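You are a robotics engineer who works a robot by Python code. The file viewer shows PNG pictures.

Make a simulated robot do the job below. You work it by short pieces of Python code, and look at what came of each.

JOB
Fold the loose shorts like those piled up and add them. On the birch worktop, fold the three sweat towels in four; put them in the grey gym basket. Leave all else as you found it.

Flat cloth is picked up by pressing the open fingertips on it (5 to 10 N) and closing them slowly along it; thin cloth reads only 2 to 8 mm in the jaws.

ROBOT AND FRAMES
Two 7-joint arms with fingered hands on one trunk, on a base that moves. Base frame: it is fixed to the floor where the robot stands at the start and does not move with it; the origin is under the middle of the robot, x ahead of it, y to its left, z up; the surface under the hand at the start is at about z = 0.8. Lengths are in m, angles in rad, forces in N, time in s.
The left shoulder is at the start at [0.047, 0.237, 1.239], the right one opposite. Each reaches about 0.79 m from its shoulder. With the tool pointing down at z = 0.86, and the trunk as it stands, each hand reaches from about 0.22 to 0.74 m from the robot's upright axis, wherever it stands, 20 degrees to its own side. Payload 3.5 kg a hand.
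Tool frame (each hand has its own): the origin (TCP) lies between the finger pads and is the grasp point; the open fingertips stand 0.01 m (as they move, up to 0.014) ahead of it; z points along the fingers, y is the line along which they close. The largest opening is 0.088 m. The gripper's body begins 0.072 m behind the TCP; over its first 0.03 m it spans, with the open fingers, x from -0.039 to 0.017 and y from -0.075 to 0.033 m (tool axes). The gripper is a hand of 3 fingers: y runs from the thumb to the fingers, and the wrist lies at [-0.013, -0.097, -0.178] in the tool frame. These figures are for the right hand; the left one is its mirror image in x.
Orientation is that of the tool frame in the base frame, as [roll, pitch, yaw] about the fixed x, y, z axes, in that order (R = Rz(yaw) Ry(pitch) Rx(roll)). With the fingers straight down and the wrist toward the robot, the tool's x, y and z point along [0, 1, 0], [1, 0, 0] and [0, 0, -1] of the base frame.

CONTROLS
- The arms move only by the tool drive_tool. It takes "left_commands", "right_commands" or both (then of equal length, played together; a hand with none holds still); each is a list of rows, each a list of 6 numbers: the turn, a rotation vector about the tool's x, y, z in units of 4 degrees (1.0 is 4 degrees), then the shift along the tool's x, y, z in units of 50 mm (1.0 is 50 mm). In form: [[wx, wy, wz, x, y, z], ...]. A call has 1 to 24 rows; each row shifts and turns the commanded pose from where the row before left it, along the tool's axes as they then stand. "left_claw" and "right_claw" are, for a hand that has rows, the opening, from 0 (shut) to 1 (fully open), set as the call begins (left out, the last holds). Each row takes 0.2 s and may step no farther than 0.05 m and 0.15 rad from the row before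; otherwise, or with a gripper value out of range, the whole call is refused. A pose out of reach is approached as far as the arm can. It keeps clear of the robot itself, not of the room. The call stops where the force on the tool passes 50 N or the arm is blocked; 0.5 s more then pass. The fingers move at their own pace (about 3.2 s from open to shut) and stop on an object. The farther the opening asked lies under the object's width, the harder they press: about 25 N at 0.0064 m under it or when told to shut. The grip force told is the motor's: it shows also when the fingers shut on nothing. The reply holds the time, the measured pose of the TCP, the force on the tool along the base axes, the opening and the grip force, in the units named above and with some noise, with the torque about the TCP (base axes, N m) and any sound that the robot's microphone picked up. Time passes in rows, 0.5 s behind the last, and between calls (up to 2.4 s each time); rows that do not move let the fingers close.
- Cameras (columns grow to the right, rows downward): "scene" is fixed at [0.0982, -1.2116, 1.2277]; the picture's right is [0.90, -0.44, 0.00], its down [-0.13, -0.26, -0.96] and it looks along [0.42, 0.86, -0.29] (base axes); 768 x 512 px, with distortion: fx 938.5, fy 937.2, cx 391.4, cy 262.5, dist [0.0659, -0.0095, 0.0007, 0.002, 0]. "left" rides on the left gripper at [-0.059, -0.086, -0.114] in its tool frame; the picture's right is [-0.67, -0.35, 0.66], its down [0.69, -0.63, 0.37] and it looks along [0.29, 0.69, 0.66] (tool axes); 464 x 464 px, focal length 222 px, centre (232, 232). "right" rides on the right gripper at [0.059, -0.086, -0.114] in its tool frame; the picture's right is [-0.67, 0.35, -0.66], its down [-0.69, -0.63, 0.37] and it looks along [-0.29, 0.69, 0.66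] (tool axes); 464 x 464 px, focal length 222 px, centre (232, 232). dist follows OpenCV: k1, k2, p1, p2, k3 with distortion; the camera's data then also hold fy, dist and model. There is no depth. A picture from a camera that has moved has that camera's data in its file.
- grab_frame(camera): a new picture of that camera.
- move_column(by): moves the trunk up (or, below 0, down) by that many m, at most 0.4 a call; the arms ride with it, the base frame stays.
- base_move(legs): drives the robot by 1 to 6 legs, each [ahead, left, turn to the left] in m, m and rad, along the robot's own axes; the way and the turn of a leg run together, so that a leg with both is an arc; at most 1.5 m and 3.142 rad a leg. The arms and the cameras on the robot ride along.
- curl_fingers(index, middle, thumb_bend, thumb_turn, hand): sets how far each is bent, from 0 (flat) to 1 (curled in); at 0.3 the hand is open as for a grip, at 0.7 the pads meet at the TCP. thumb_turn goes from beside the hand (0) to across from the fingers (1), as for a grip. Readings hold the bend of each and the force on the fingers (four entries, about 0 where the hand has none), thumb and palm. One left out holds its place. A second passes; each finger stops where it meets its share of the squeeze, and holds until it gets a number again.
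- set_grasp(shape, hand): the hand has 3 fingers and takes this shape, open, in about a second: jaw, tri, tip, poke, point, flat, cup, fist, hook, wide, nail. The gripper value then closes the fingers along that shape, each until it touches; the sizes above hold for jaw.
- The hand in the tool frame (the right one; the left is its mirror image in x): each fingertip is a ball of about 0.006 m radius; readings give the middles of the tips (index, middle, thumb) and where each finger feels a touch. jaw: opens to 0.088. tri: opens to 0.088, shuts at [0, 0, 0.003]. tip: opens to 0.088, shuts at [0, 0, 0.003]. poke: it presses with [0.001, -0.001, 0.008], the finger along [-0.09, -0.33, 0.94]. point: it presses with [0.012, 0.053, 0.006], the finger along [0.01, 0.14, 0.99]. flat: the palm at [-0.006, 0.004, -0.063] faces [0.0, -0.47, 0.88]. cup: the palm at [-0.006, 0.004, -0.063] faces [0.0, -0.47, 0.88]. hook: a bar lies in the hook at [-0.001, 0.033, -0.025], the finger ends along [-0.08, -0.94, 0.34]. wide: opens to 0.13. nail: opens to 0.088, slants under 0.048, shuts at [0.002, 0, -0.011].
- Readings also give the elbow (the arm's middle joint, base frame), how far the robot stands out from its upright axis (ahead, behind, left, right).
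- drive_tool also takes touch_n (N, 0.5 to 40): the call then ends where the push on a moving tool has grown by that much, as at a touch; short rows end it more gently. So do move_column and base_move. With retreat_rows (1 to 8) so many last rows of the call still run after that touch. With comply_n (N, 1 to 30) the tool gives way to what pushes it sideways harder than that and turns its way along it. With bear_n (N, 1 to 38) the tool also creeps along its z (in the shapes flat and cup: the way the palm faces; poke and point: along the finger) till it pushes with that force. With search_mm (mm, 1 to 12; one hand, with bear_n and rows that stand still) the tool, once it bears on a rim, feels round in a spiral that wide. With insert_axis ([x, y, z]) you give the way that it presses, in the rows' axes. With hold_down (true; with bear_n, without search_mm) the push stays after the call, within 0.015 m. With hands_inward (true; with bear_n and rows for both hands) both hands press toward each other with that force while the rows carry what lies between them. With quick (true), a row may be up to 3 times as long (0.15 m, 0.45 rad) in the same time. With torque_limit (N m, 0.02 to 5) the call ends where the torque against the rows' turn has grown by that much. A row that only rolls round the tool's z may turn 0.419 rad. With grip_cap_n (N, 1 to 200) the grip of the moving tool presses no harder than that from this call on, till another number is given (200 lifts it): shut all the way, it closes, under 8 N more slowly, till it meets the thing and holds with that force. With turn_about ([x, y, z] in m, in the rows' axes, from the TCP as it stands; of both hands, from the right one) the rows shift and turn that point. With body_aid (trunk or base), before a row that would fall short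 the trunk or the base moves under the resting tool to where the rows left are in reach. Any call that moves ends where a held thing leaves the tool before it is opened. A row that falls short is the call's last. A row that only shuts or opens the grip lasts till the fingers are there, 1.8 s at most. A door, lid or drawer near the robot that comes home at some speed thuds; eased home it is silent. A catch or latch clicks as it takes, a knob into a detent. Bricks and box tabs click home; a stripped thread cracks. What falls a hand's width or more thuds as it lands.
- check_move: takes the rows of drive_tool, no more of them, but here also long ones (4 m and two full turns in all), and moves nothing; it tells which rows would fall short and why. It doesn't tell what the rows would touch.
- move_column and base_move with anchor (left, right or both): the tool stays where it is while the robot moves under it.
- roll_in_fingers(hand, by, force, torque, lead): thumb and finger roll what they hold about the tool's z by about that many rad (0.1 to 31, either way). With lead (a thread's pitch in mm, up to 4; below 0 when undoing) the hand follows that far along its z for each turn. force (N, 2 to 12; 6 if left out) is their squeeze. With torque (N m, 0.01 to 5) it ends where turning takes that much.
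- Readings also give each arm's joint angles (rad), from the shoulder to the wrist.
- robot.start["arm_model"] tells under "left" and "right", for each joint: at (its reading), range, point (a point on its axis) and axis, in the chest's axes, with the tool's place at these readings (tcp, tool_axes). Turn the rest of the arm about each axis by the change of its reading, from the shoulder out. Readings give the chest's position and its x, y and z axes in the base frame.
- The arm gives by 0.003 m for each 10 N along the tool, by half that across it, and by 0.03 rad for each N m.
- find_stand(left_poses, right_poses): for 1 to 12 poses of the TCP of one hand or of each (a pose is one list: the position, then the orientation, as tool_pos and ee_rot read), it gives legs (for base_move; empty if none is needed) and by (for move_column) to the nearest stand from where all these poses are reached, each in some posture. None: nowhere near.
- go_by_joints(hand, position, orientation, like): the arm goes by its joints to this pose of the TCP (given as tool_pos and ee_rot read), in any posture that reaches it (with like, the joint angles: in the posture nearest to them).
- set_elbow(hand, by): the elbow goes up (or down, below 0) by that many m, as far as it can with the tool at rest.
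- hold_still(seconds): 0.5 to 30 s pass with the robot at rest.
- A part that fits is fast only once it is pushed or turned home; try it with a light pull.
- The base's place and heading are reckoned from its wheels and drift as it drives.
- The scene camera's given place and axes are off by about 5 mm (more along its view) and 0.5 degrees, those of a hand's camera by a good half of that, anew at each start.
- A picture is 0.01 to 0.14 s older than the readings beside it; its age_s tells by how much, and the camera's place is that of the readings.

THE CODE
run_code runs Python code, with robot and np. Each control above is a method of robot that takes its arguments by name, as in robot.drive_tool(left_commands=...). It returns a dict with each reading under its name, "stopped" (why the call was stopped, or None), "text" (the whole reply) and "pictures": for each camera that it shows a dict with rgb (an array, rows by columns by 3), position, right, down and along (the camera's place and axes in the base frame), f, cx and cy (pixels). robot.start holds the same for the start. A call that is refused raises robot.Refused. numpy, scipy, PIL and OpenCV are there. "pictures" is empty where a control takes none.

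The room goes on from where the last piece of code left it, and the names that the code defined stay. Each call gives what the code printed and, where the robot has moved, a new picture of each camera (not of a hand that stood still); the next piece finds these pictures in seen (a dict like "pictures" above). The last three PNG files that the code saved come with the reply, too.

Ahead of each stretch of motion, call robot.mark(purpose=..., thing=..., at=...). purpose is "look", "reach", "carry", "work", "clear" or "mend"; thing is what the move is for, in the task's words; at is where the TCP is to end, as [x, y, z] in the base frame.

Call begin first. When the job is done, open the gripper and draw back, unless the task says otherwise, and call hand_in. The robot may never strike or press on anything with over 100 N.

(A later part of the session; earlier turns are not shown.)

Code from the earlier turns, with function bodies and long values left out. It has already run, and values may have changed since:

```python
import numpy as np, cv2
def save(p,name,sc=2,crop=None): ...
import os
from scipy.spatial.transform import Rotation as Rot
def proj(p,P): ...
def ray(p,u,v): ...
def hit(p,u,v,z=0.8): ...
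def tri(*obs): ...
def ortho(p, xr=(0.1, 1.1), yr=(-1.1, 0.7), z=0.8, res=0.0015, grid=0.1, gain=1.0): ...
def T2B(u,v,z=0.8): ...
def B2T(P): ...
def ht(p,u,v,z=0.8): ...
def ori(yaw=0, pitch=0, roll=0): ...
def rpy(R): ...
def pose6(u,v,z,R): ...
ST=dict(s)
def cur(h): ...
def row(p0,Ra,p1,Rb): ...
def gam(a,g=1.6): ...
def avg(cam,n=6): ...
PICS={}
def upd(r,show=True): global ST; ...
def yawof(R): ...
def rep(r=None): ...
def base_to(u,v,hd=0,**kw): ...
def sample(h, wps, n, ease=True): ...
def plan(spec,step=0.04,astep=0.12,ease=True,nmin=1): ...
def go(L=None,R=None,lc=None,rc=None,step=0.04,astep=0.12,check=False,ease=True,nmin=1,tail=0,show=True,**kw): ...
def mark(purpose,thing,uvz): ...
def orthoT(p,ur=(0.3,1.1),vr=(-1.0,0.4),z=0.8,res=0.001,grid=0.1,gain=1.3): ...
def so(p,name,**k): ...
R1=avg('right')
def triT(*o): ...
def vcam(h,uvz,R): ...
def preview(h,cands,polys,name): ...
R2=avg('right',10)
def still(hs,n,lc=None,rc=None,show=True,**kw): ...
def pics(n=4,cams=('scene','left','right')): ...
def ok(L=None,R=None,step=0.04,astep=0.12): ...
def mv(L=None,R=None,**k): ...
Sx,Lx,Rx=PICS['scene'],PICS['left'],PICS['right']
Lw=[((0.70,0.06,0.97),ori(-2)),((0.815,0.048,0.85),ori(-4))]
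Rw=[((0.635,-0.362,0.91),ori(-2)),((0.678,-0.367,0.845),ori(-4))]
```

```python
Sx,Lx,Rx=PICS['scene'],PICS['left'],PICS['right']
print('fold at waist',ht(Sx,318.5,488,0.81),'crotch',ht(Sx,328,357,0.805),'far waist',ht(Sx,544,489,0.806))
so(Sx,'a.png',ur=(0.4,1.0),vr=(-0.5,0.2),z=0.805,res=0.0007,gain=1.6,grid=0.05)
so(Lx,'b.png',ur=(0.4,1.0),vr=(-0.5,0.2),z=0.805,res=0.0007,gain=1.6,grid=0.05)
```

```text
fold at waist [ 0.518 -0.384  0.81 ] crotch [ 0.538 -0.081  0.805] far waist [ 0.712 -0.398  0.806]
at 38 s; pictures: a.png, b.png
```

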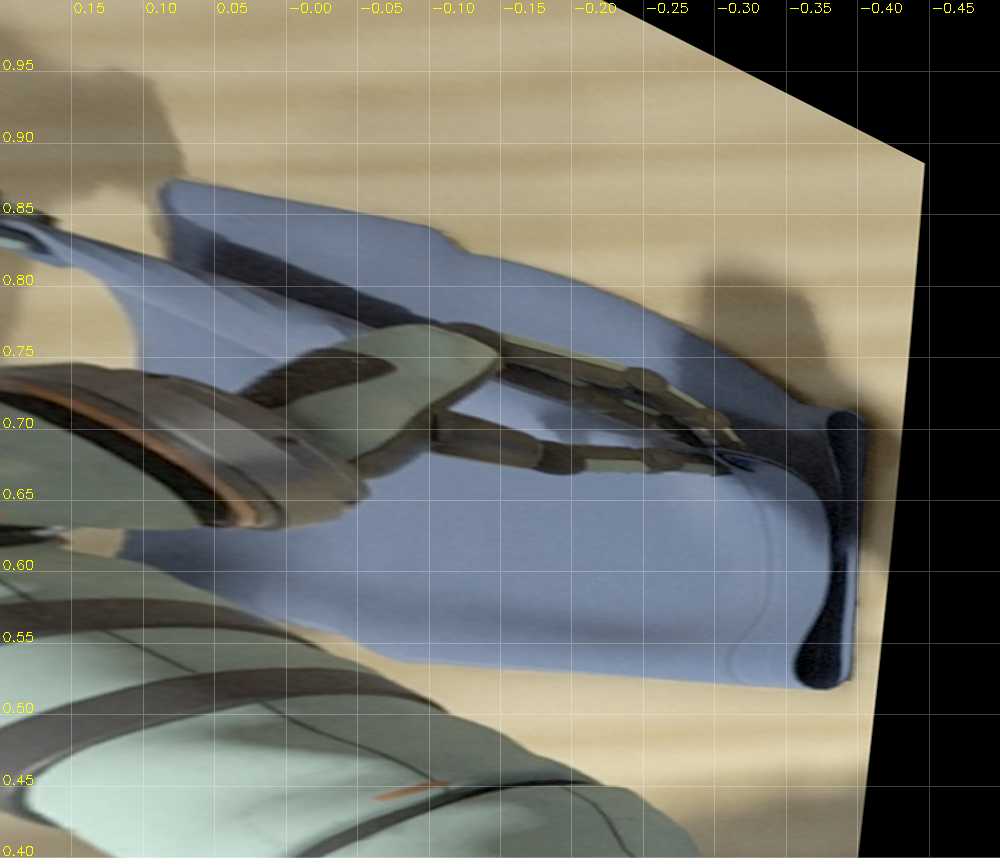

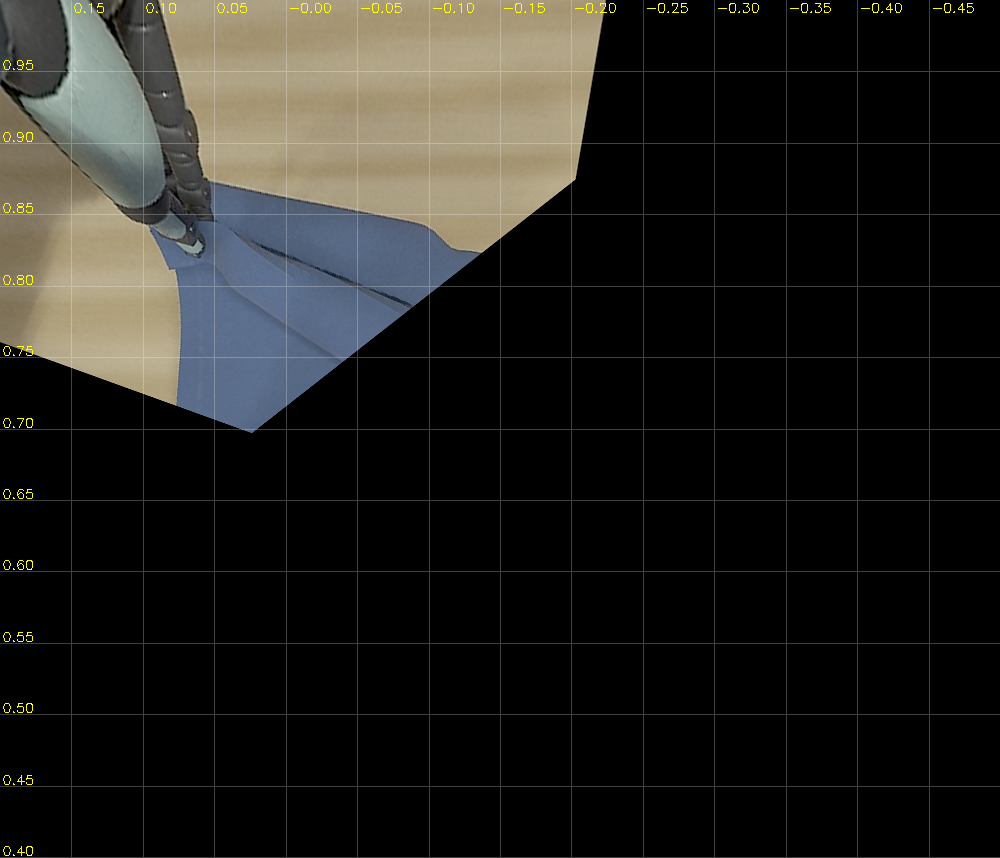

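```python
mark('work','loose shorts',(0.832,0.046,0.826))
r=mv(L=[((0.833,0.046,0.826),ori(-4))],R=[((0.695,-0.368,0.828),ori(-4))],step=0.012)
mark('clear','loose shorts',(0.86,0.045,0.88))
Lw=[((0.845,0.045,0.824),ori(-4)),((0.868,0.044,0.826),ori(-4)),((0.86,0.044,0.88),ori(-4))]
Rw=[((0.707,-0.369,0.826),ori(-4)),((0.732,-0.37,0.83),ori(-4)),((0.73,-0.37,0.885),ori(-4))]
if ok(Lw,Rw,0.008): r=go(L=Lw,R=Rw,lc=0.3,rc=0.3,step=0.008)
pics()
save(gam(PICS['scene']['rgb'],1.4),'a.png',3,(280,240,680,512))
so(PICS['right'],'b.png',ur=(0.4,1.0),vr=(-0.5,0.2),z=0.805,res=0.0007,gain=1.6,grid=0.05)
```

```text
l uvz [0.8328 0.0461 0.8261] yaw -4 zdir [-0.  0. -1.] F [0.4 1.7 4. ] open 0.0 grip 24.8 elb [0.46 0.16 0.98]
r uvz [ 0.6951 -0.3681  0.8282] yaw -4 zdir [ 0. -0. -1.] F [ 0.5 -1.   2.1] open 0.0 grip 25.1 elb [ 0.38 -0.56  0.96]
l uvz [0.8611 0.0441 0.8803] yaw -4 zdir [-0.  0. -1.] F [-0.3  1.2  1.6] open 0.0271 grip 0.0 elb [0.48 0.14 1.03]
r uvz [ 0.7299 -0.3704  0.8846] yaw -4 zdir [ 0. -0. -1.] F [ 3.1 -0.8  1.4] open 0.0288 grip 0.1 elb [ 0.41 -0.55  0.99]
at 42 s; pictures: scene, right, left, a.png, b.png
```

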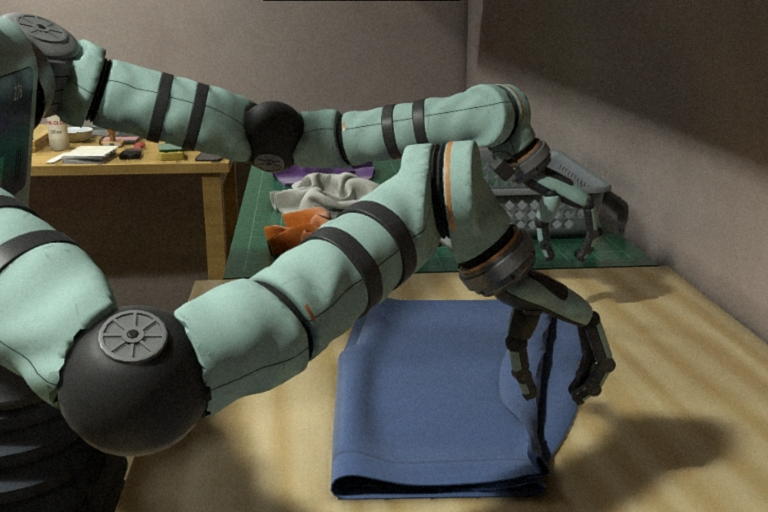

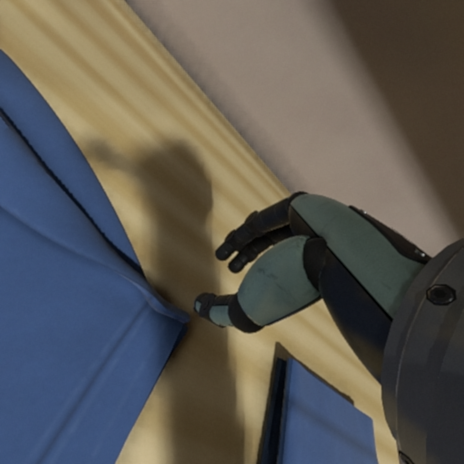

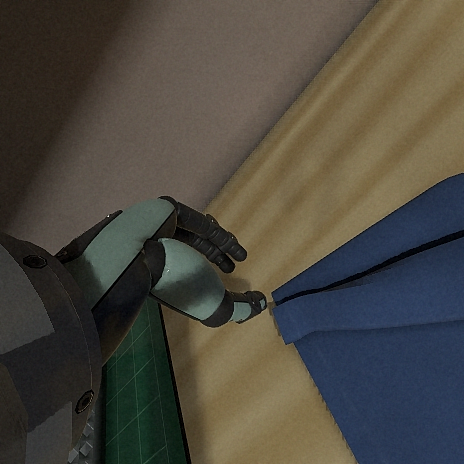

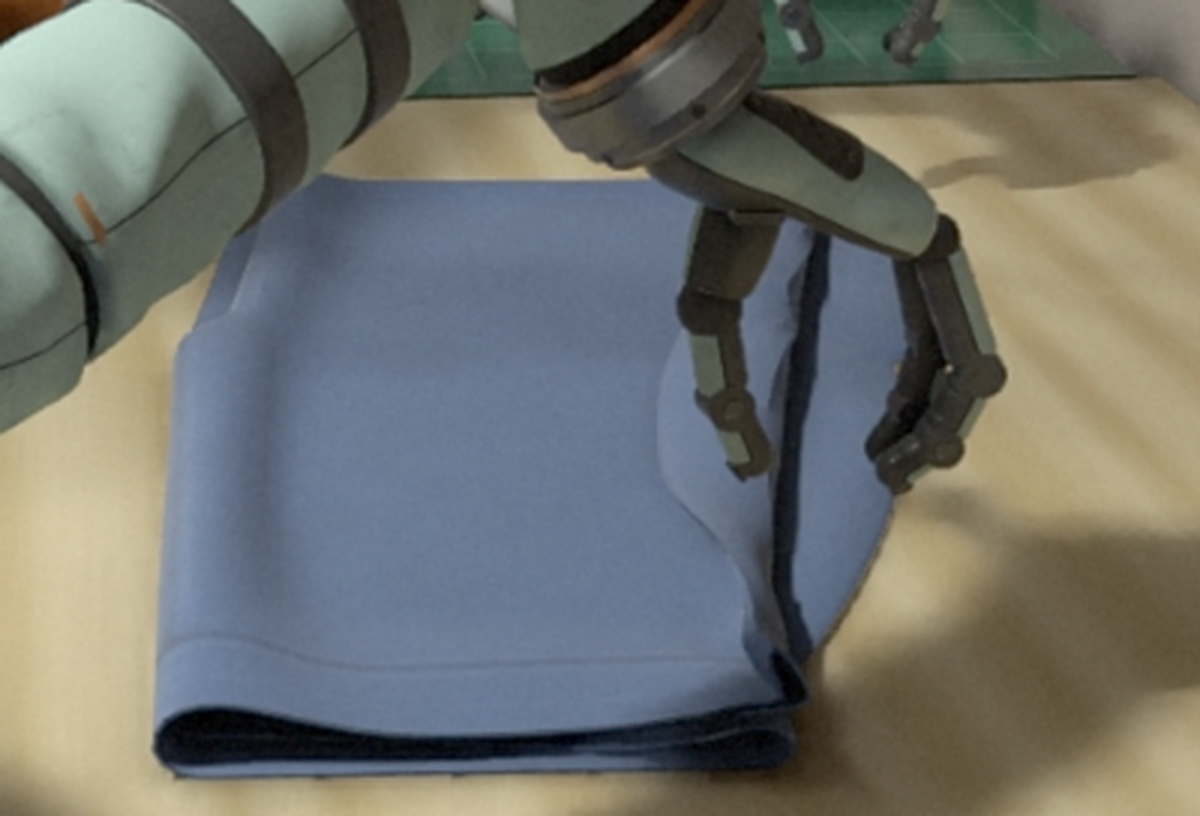

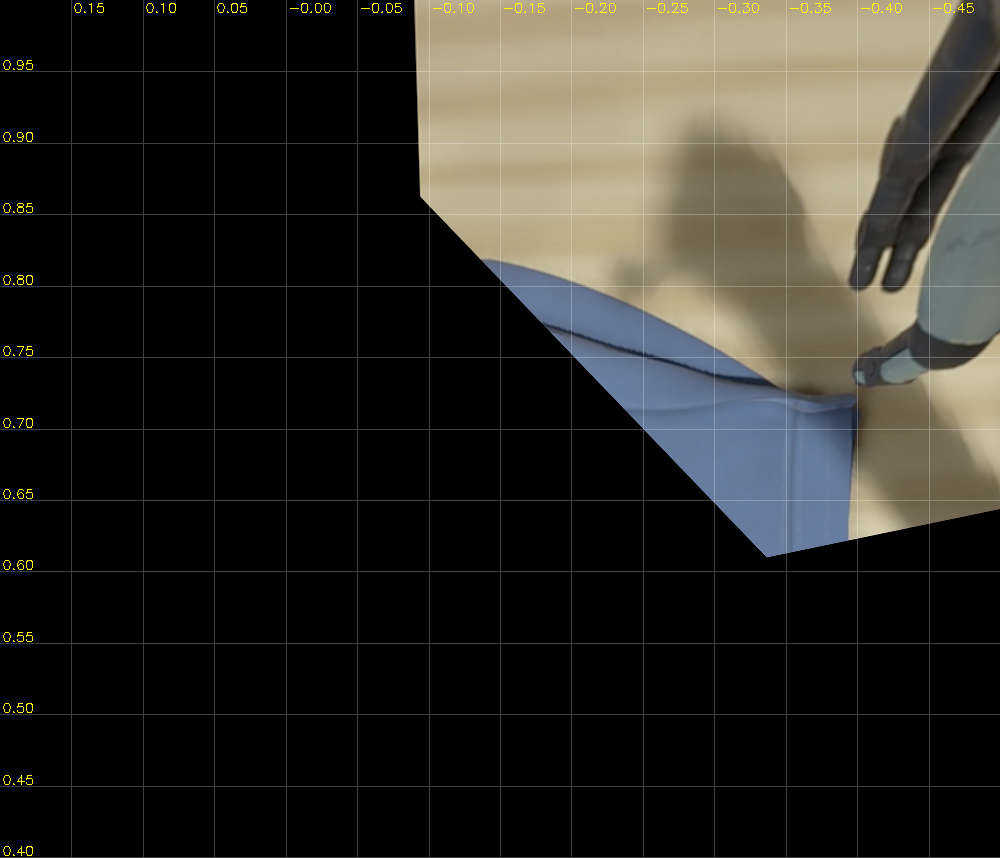

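```python
Sx,Lx,Rx=PICS['scene'],PICS['left'],PICS['right']
for q in [(500,380),(501,398),(512,412),(526,428),(506,355)]: print('S edge',ht(Sx,*q,0.806))
for q in [(543,400),(547,350),(542,430)]: print('S fold',ht(Sx,*q,0.806))
so(Lx,'a.png',ur=(0.6,0.95),vr=(-0.25,0.15),z=0.807,res=0.0005,gain=1.8,grid=0.05)
so(Rx,'b.png',ur=(0.6,0.95),vr=(-0.45,-0.05),z=0.807,res=0.0005,gain=1.8,grid=0.05)
save(gam(Lx['rgb'],1.9),'c.png',4,(240,150,464,380))
```

```text
S edge [ 0.724 -0.168  0.806]
S edge [ 0.715 -0.214  0.806]
S edge [ 0.719 -0.248  0.806]
S edge [ 0.724 -0.284  0.806]
S edge [ 0.746 -0.098  0.806]
S fold [ 0.757 -0.223  0.806]
S fold [ 0.798 -0.087  0.806]
S fold [ 0.739 -0.29   0.806]
at 42 s; pictures: a.png, b.png, c.png
```

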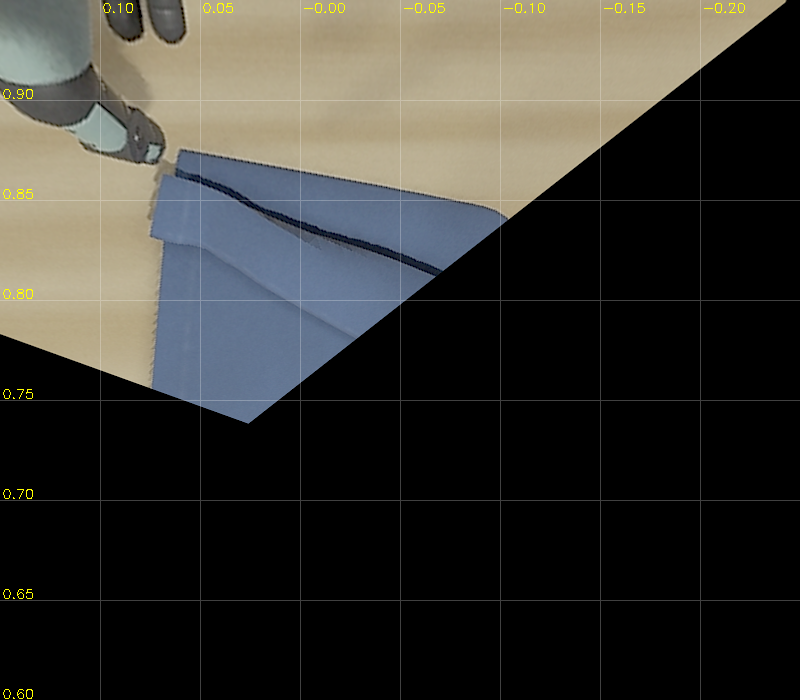

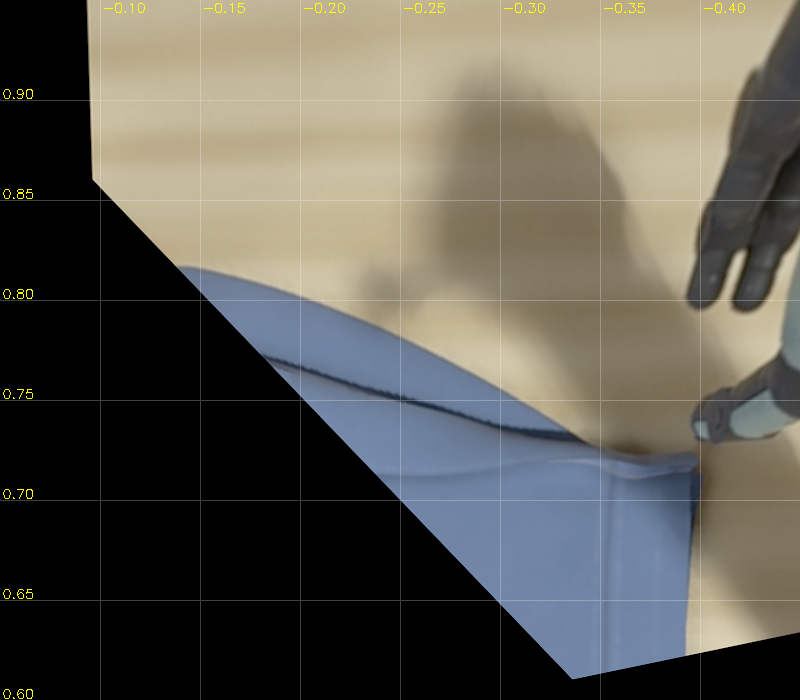

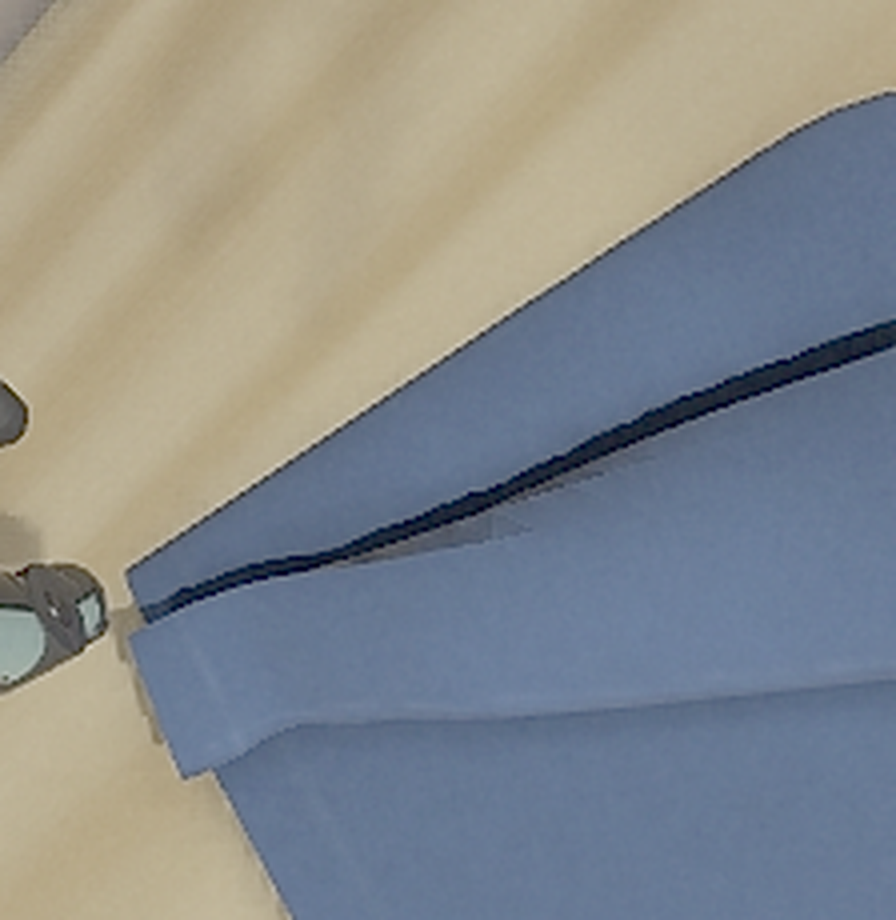

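```python
def tcp_for(tip_uvz,R,off): return tuple(B2T(T2B(*tip_uvz)-R@np.array(off)))
Rb=ori(-19,25); th=(0,-0.036,0.002)
dU=np.array([np.cos(np.radians(-19)),np.sin(np.radians(-19)),0])
eL=np.array([0.79,-0.015,0.812]); eR=np.array([0.715,-0.205,0.812])
up=np.array([0,0,1.])
Lw=[(tcp_for(eL-0.03*dU+0.04*up,Rb,th),Rb),(tcp_for(eL-0.02*dU+0.003*up,Rb,th),Rb)]
Rw=[(tcp_for(eR-0.03*dU+0.04*up,Rb,th),Rb),(tcp_for(eR-0.02*dU+0.003*up,Rb,th),Rb)]
mark('mend','loose shorts',Lw[-1][0])
r=mv(L=Lw,R=Rw,lc=0.68,rc=0.68,step=0.025)
def tips(h):
    p,R=cur(h); return np.array([B2T(p+R@np.array(t)) for t in ST[h+'_fingertips']]).round(4)
print(tips('left'),tips('right'))
pics()
save(gam(PICS['scene']['rgb'],1.4),'a.png',3,(280,240,680,512))
save(gam(PICS['left']['rgb'],1.8),'b.png',3,(160,160,440,440))
save(gam(PICS['right']['rgb'],1.6),'c.png',3,(20,160,300,440))
```

```text
l uvz [ 0.8002 -0.0181  0.8321] yaw -19 zdir [ 0.41 -0.14 -0.9 ] F [0.2 1.  2.7] open 0.059 grip 0.1 elb [0.4  0.2  0.92]
r uvz [ 0.7265 -0.2081  0.8331] yaw -19 zdir [ 0.39 -0.14 -0.91] F [ 0.1  0.9 -0.3] open 0.0571 grip 0.1 elb [ 0.43 -0.42  0.93]
[[ 0.8295 -0.0337  0.8433]
 [ 0.8342 -0.0209  0.8438]
 [ 0.7696 -0.0073  0.8149]] [[ 0.7589 -0.2135  0.8449]
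 [ 0.7543 -0.2286  0.8454]
 [ 0.6946 -0.1975  0.816 ]]
at 45 s; pictures: scene, right, left, a.png, b.png, c.png
```

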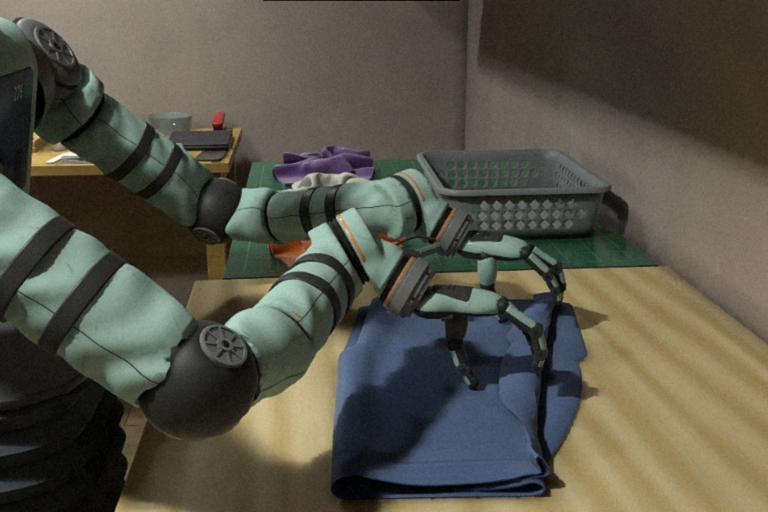

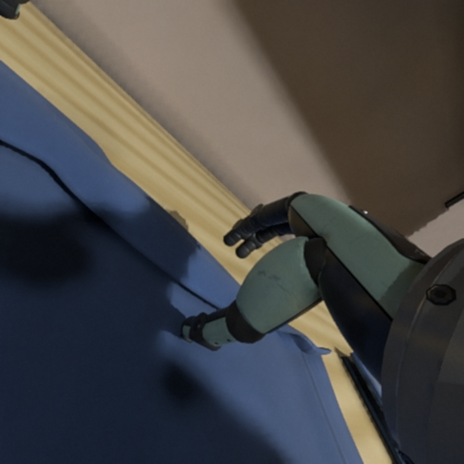

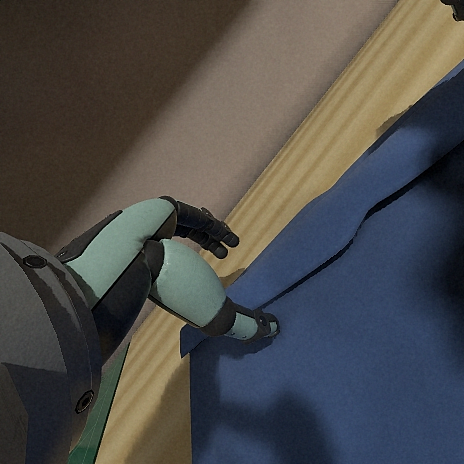

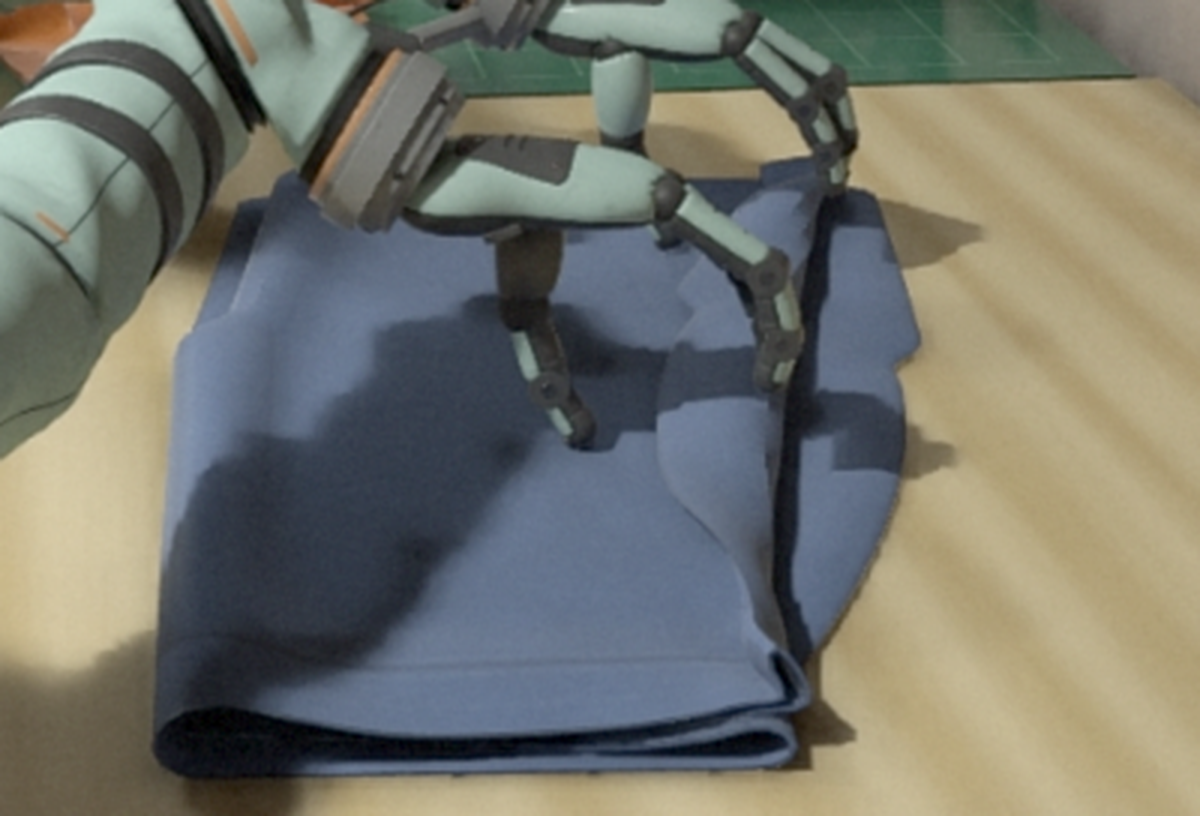

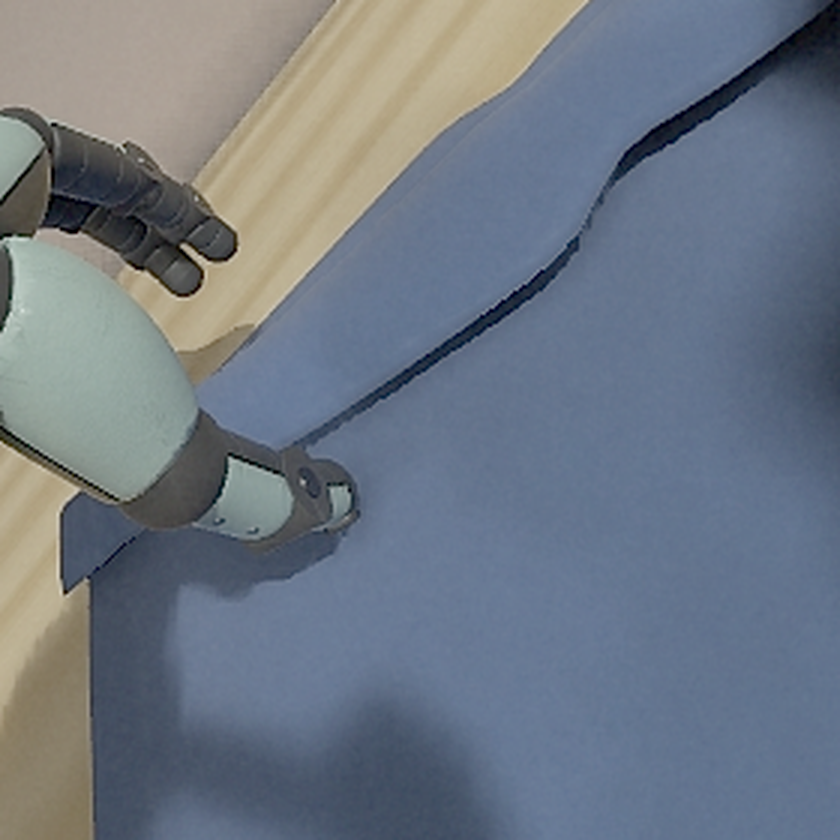

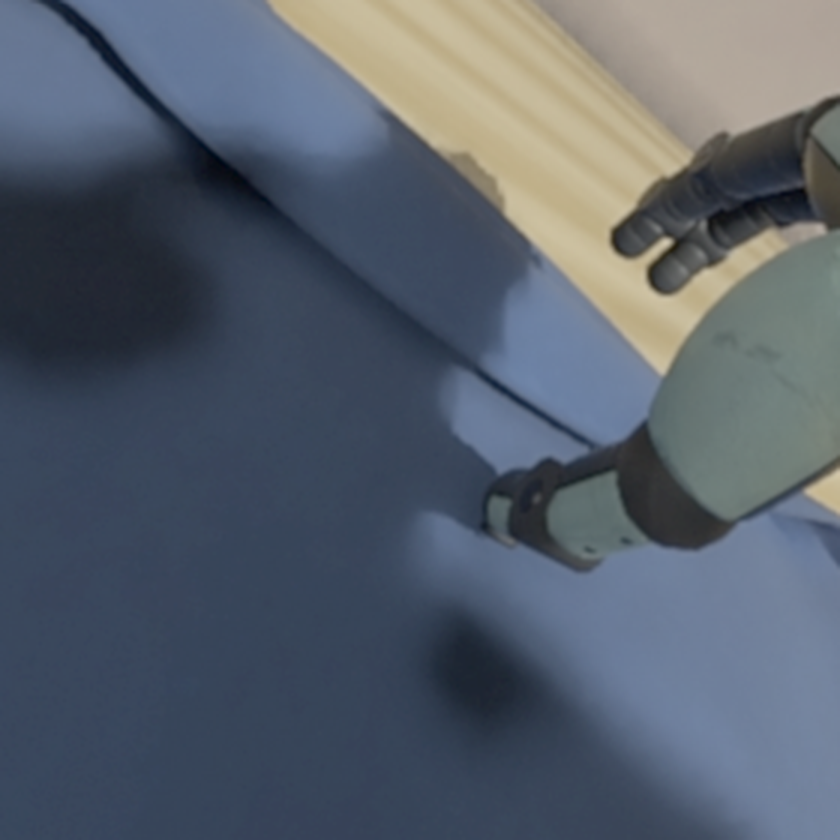

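```python
def here(h): return B2T(cur(h)[0])
pL,pR=here('left'),here('right')
Lw=[(pL+0.012*dU-0.002*up,Rb),(pL+0.04*dU-0.001*up,Rb),(pL+0.07*dU+0.006*up,Rb)]
Rw=[(pR+0.012*dU-0.003*up,Rb),(pR+0.04*dU-0.002*up,Rb),(pR+0.07*dU+0.005*up,Rb)]
mark('mend','loose shorts',Lw[-1][0])
r=mv(L=Lw,R=Rw,step=0.01)
pics()
save(gam(PICS['scene']['rgb'],1.4),'a.png',3,(280,240,680,512))
save(gam(PICS['left']['rgb'],1.8),'b.png',3,(160,160,440,440))
save(gam(PICS['right']['rgb'],1.6),'c.png',3,(20,160,300,440))
```

```text
l uvz [ 0.8673 -0.0413  0.8377] yaw -19 zdir [ 0.4  -0.14 -0.91] F [2.1 0.1 2.7] open 0.0588 grip 0.1 elb [0.45 0.15 0.96]
r uvz [ 0.7926 -0.2309  0.8384] yaw -19 zdir [ 0.4  -0.13 -0.91] F [-0.7  0.9  2.1] open 0.0571 grip 0.1 elb [ 0.46 -0.42  0.97]
at 47 s; pictures: scene, right, left, a.png, b.png, c.png
```

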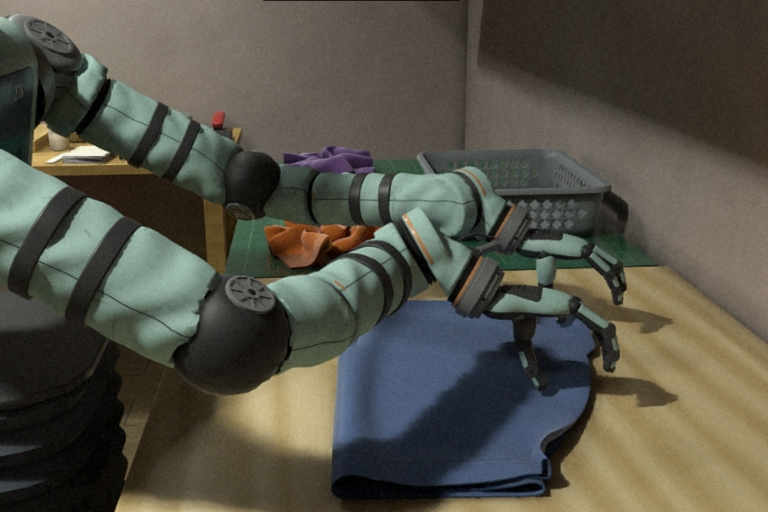

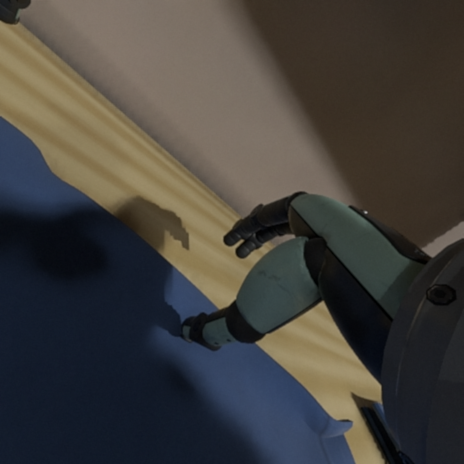

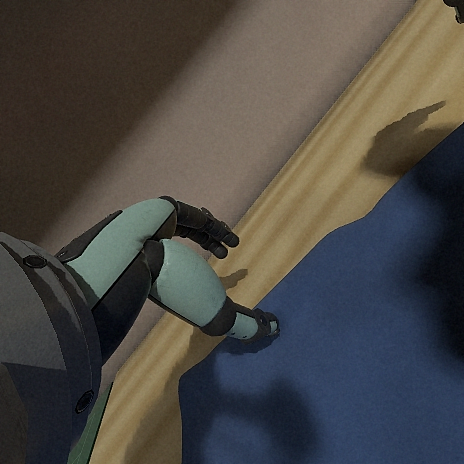

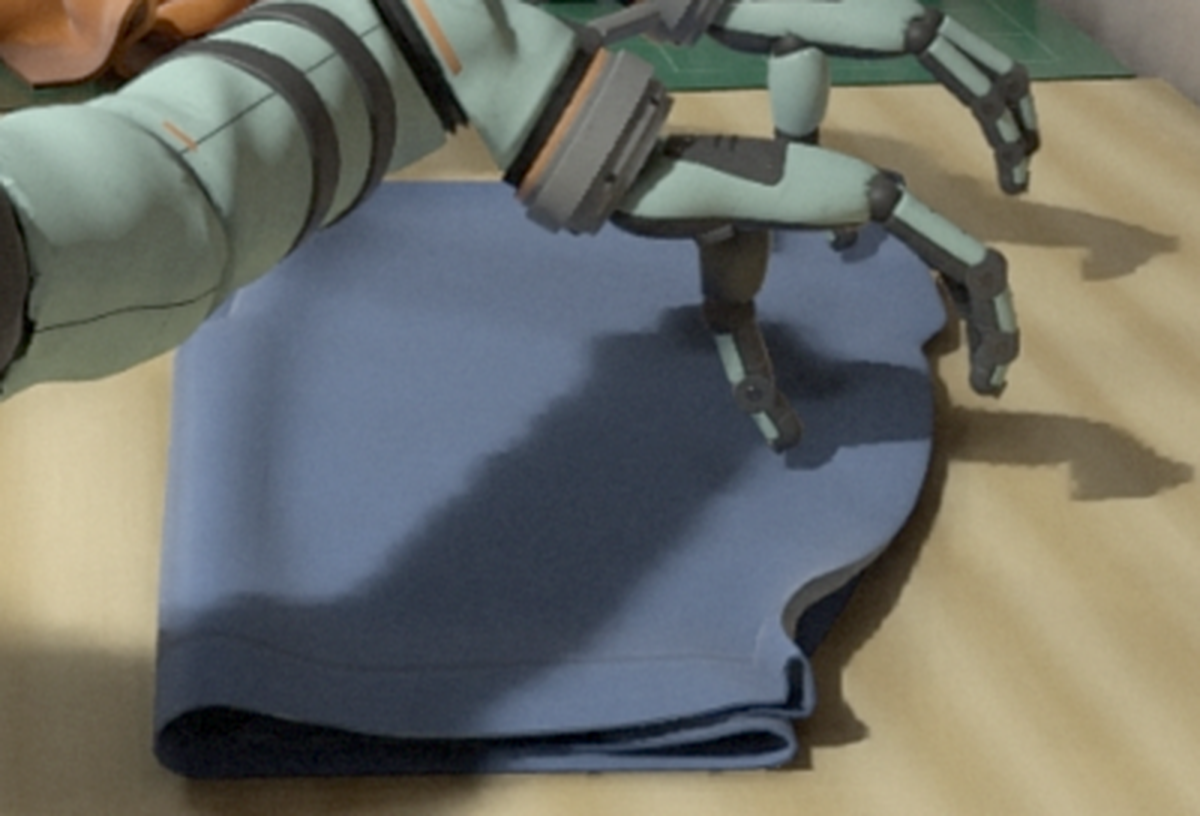

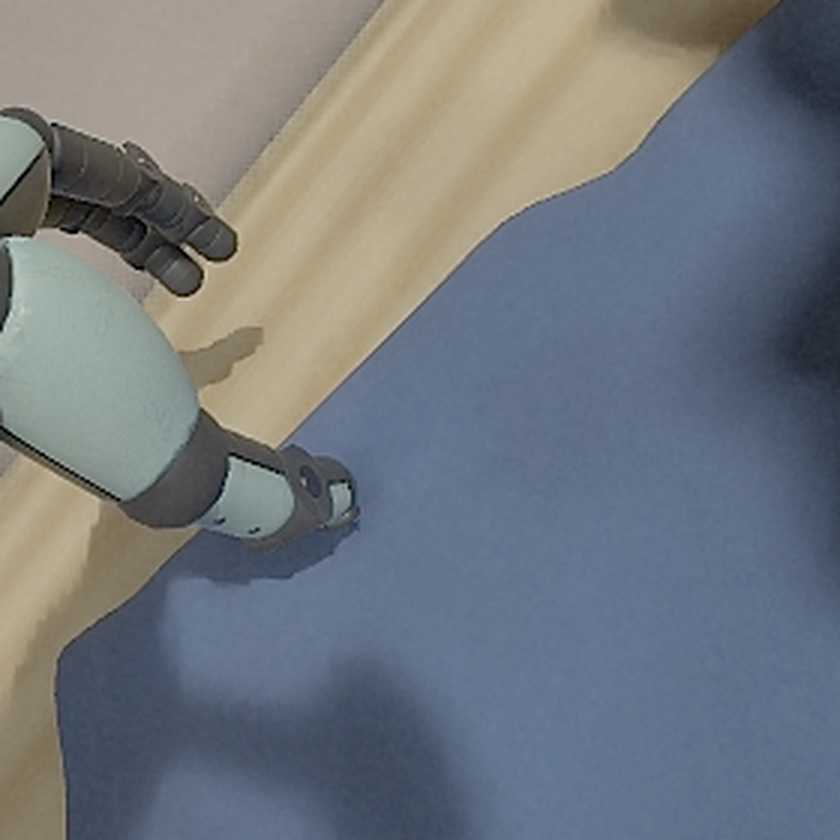

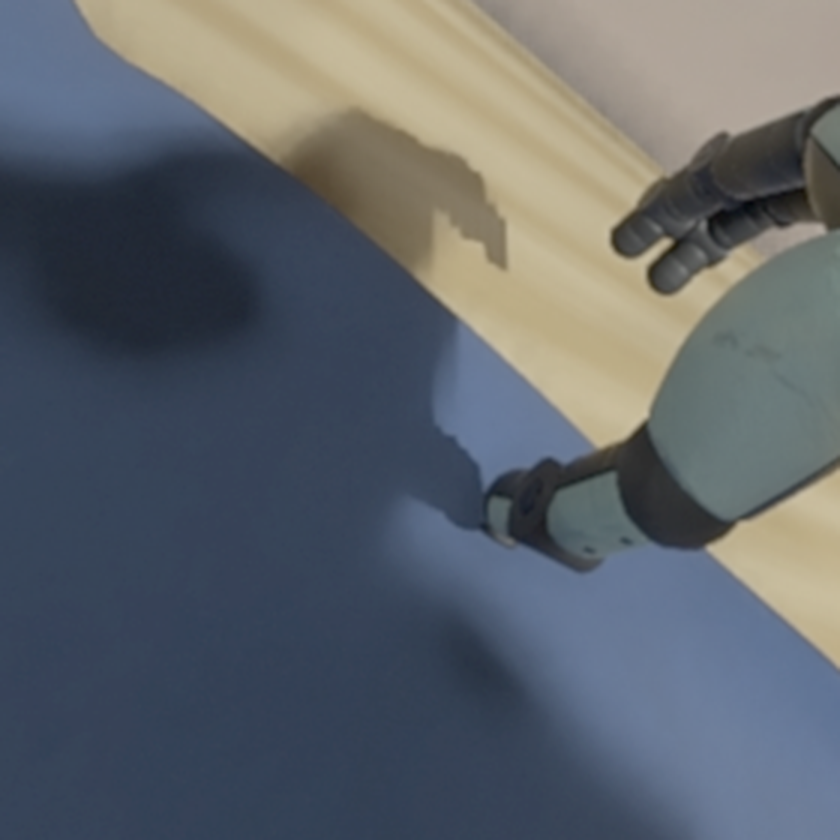

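```python
save(gam(R2['rgb'],2.0),'a.png',2)
so(R2,'b.png',ur=(-0.4,1.3),vr=(-2.2,-0.4),z=0.0,res=0.002,gain=2.0,grid=0.2)
so(R1,'c.png',ur=(-0.4,1.3),vr=(-2.2,-0.4),z=0.0,res=0.002,gain=2.0,grid=0.2)
print(ST['text'][-700:])
```

```text
t_shape: jaw
right_bend: [0.43, 0.43, 0.44, 0.99]
right_finger forces: [0.0, 0.0, 0.0, 0.0, 0.1, 0.1]
right_fingertips: [[0.0053, 0.0344, 0.0028], [-0.0104, 0.0351, 0.0027], [-0.0003, -0.0377, 0.0015]]
right_joint angles: [1.133, 0.431, -0.967, 1.358, 0.433, -1.648, 1.932]
right_elbow: [0.285, -0.55, 0.968]
left joints allow a turn about the tool's z of: [0.175, -1.396]
right joints allow a turn about the tool's z of: [1.222, -1.222]
trunk travel left (down, up): [-0.196, 0.259]
robot x, y, heading: [0.0643, -0.169, -0.352]
stands out: [0.8, 0.25, 0.36, 0.36]
chest position: [0.09, -0.1755, 1.1176]
chest axes: [[0.9242, -0.3367, -0.1803], [0.3423, 0.9396, -0.0001], [0.1694, -0.0616, 0.9836]]
at 47 s; pictures: a.png, b.png, c.png
```

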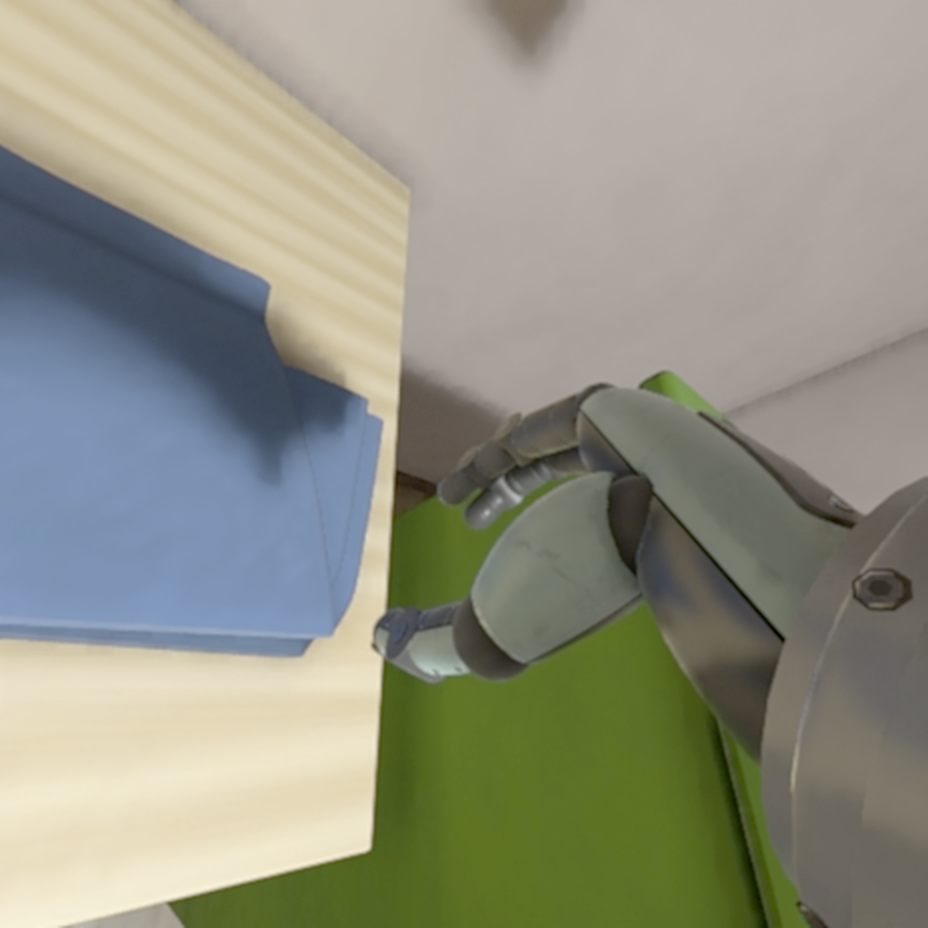

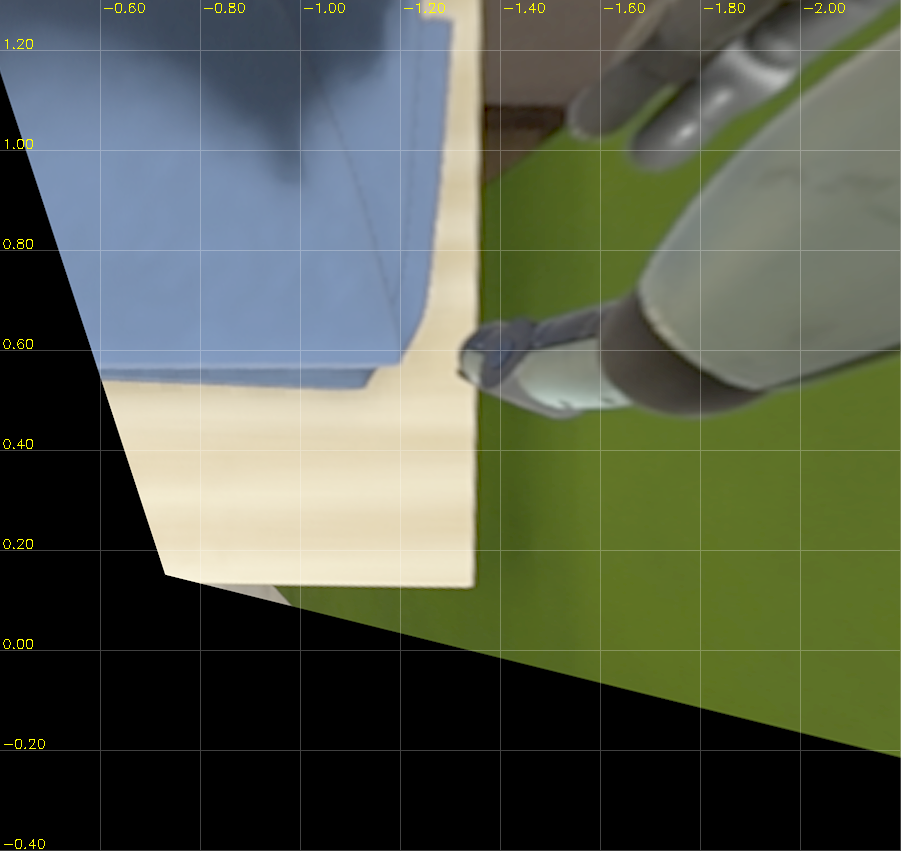

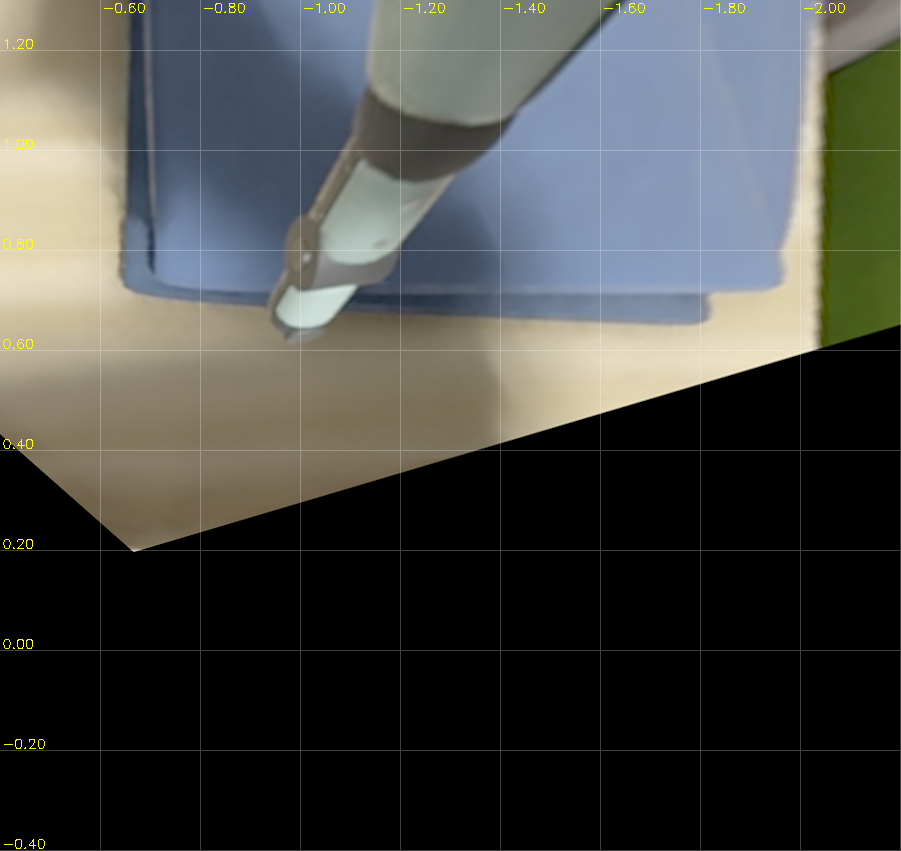

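```python
print(sorted(os.listdir('pics'))[:60])
c24=vcam('right',(0.4023,-0.3439,0.8836),ori(0))
def plane(p,a,b):
    o,d1=ray(p,*a);_,d2=ray(p,*b);n=np.cross(d1,d2);n/=np.linalg.norm(n);return B2T(o),B2T(n)
print('edge t24',plane(c24,(190,393),(163,463)),[ht(c24,*q,0) for q in [(190,393),(163,463)]])
print('edge R2 bottom',plane(R2,(84,452),(92,463)),[ht(R2,*q,0) for q in [(84,452),(92,463)]])
print('far edge R2',plane(R2,(197,259),(333,187)))
print('far edge R1',plane(R1,(316,366),(368,367)))
print('top edge R2',plane(R2,(333,187),(405,455)))
for V in (-0.86,-0.9,-0.95,-1.0):
    out=[]
    for p,q in [(R2,(333,187)),(R2,(197,259)),(R2,(380,463)),(R2,(84,452)),(R1,(316,366)),(R1,(368,367)),(c24,(190,393)),(c24,(163,463))]:
        o,d=ray(p,*q);o=B2T(o);d=B2T(d);X=o+d*(V-o[1])/d[1];out.append(X[[0,2]].round(2).tolist())
    print(V,out)
```

```text
['000_left.json', '000_left.png', '000_right.json', '000_right.png', '000_scene.json', '000_scene.png', '001_left.json', '001_left.png', '001_right.json', '001_right.png', '001_scene.json', '001_scene.png', '008_left.json', '008_left.png', '008_right.json', '008_right.png', '008_scene.json', '008_scene.png', '024_left.json', '024_left.png', '024_right.json', '024_right.png', '024_scene.json', '024_scene.png', '025_right.json', '025_right.png', '026_right.json', '026_right.png', '027_right.json', '027_right.png', '028_right.json', '028_right.png', '029_right.json', '029_right.png', '030_right.json', '030_right.png', '031_scene.json', '031_scene.png', '032_scene.json', '032_scene.png', '033_scene.json', '033_scene.png', '034_scene.json', '034_scene.png', '035_scene.json', '035_scene.png', '036_scene.json', '036_scene.png', '038_left.json', '038_left.png', '038_right.json', '038_right.png', '038_scene.json', '038_scene.png',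 '039_right.json', '039_right.png', '040_right.json', '040_right.png', '041_right.json', '041_right.png']
edge t24 (array([ 0.31680763, -0.28535718,  0.99697673]), array([-0.04050615,  0.84447006, -0.53406888])) [array([ 0.48 , -0.908,  0.   ]), array([ 0.261, -0.919,  0.   ])]
edge R2 bottom (array([ 0.43551687, -0.66473275,  1.1139    ]), array([-0.67402196,  0.73870942, -0.00166809])) [array([ 0.126, -0.95 ,  0.   ]), array([ 0.09 , -0.982,  0.   ])]
far edge R2 (array([ 0.43551687, -0.66473275,  1.1139    ]), array([-0.81369616, -0.58119085,  0.01075907]))
far edge R1 (array([ 0.39962344, -0.48454221,  1.0547    ]), array([-0.89807047, -0.43955238,  0.01622164]))
top edge R2 (array([ 0.43551687, -0.66473275,  1.1139    ]), array([ 0.0204055 ,  0.32296362, -0.94619137]))
-0.86 [[0.57, 1.05], [0.57, 0.8], [0.37, 1.03], [0.22, 0.35], [0.58, 0.8], [0.58, 0.89], [0.47, 0.08], [0.27, 0.09]]
-0.9 [[0.6, 1.04], [0.6, 0.74], [0.35, 1.01], [0.18, 0.19], [0.6, 0.78], [0.6, 0.87], [0.48, 0.01], [0.26, 0.03]]
-0.95 [[0.64, 1.02], [0.63, 0.66], [0.34, 0.99], [0.13, -0.0], [0.62, 0.74], [0.62, 0.85], [0.49, -0.07], [0.26, -0.05]]
-1.0 [[0.67, 1.0], [0.67, 0.58], [0.32, 0.97], [0.07, -0.2], [0.65, 0.71], [0.65, 0.83], [0.5, -0.15], [0.25, -0.13]]
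at 47 s; pictures: none, as the robot has not moved
```

```python
pL,pR=here('left'),here('right')
Lw=[(pL+(0,0.01,0.05),Rb),((0.68,0.16,0.96),ori(-19,10)),((0.54,0.24,0.98),ori(-19))]
Rw=[(pR+(0,-0.005,0.05),Rb),((0.69,-0.33,0.91),ori(40,8)),((0.635,-0.354,0.845),ori(86))]
mark('reach','loose shorts',(0.635,-0.354,0.815))
r=mv(L=Lw,R=Rw,rc=0.55,lc=0.6)
pics()
print(ST['right_joint angles'])
save(gam(PICS['scene']['rgb'],1.4),'a.png',3,(280,240,680,512))
so(PICS['left'],'b.png',ur=(0.4,1.0),vr=(-0.5,0.2),z=0.806,res=0.0007,gain=1.7,grid=0.05)
so(PICS['right'],'c.png',ur=(0.4,1.0),vr=(-0.5,0.2),z=0.806,res=0.0007,gain=1.7,grid=0.05)
```

```text
l uvz [0.5391 0.24   0.9811] yaw -19 zdir [ 0.01 -0.   -1.  ] F [-0.6  1.3  1. ] open 0.053 grip 0.1 elb [0.2  0.41 1.08]
r uvz [ 0.6344 -0.354   0.8453] yaw 86 zdir [ 0.  0. -1.] F [ 1.6 -0.3  1.7] open 0.0478 grip 0.1 elb [ 0.39 -0.59  1.05]
[1.025, 1.11, -0.869, 1.571, 2.251, -1.335, -0.642]
at 51 s; pictures: scene, right, left, a.png, b.png, c.png
```

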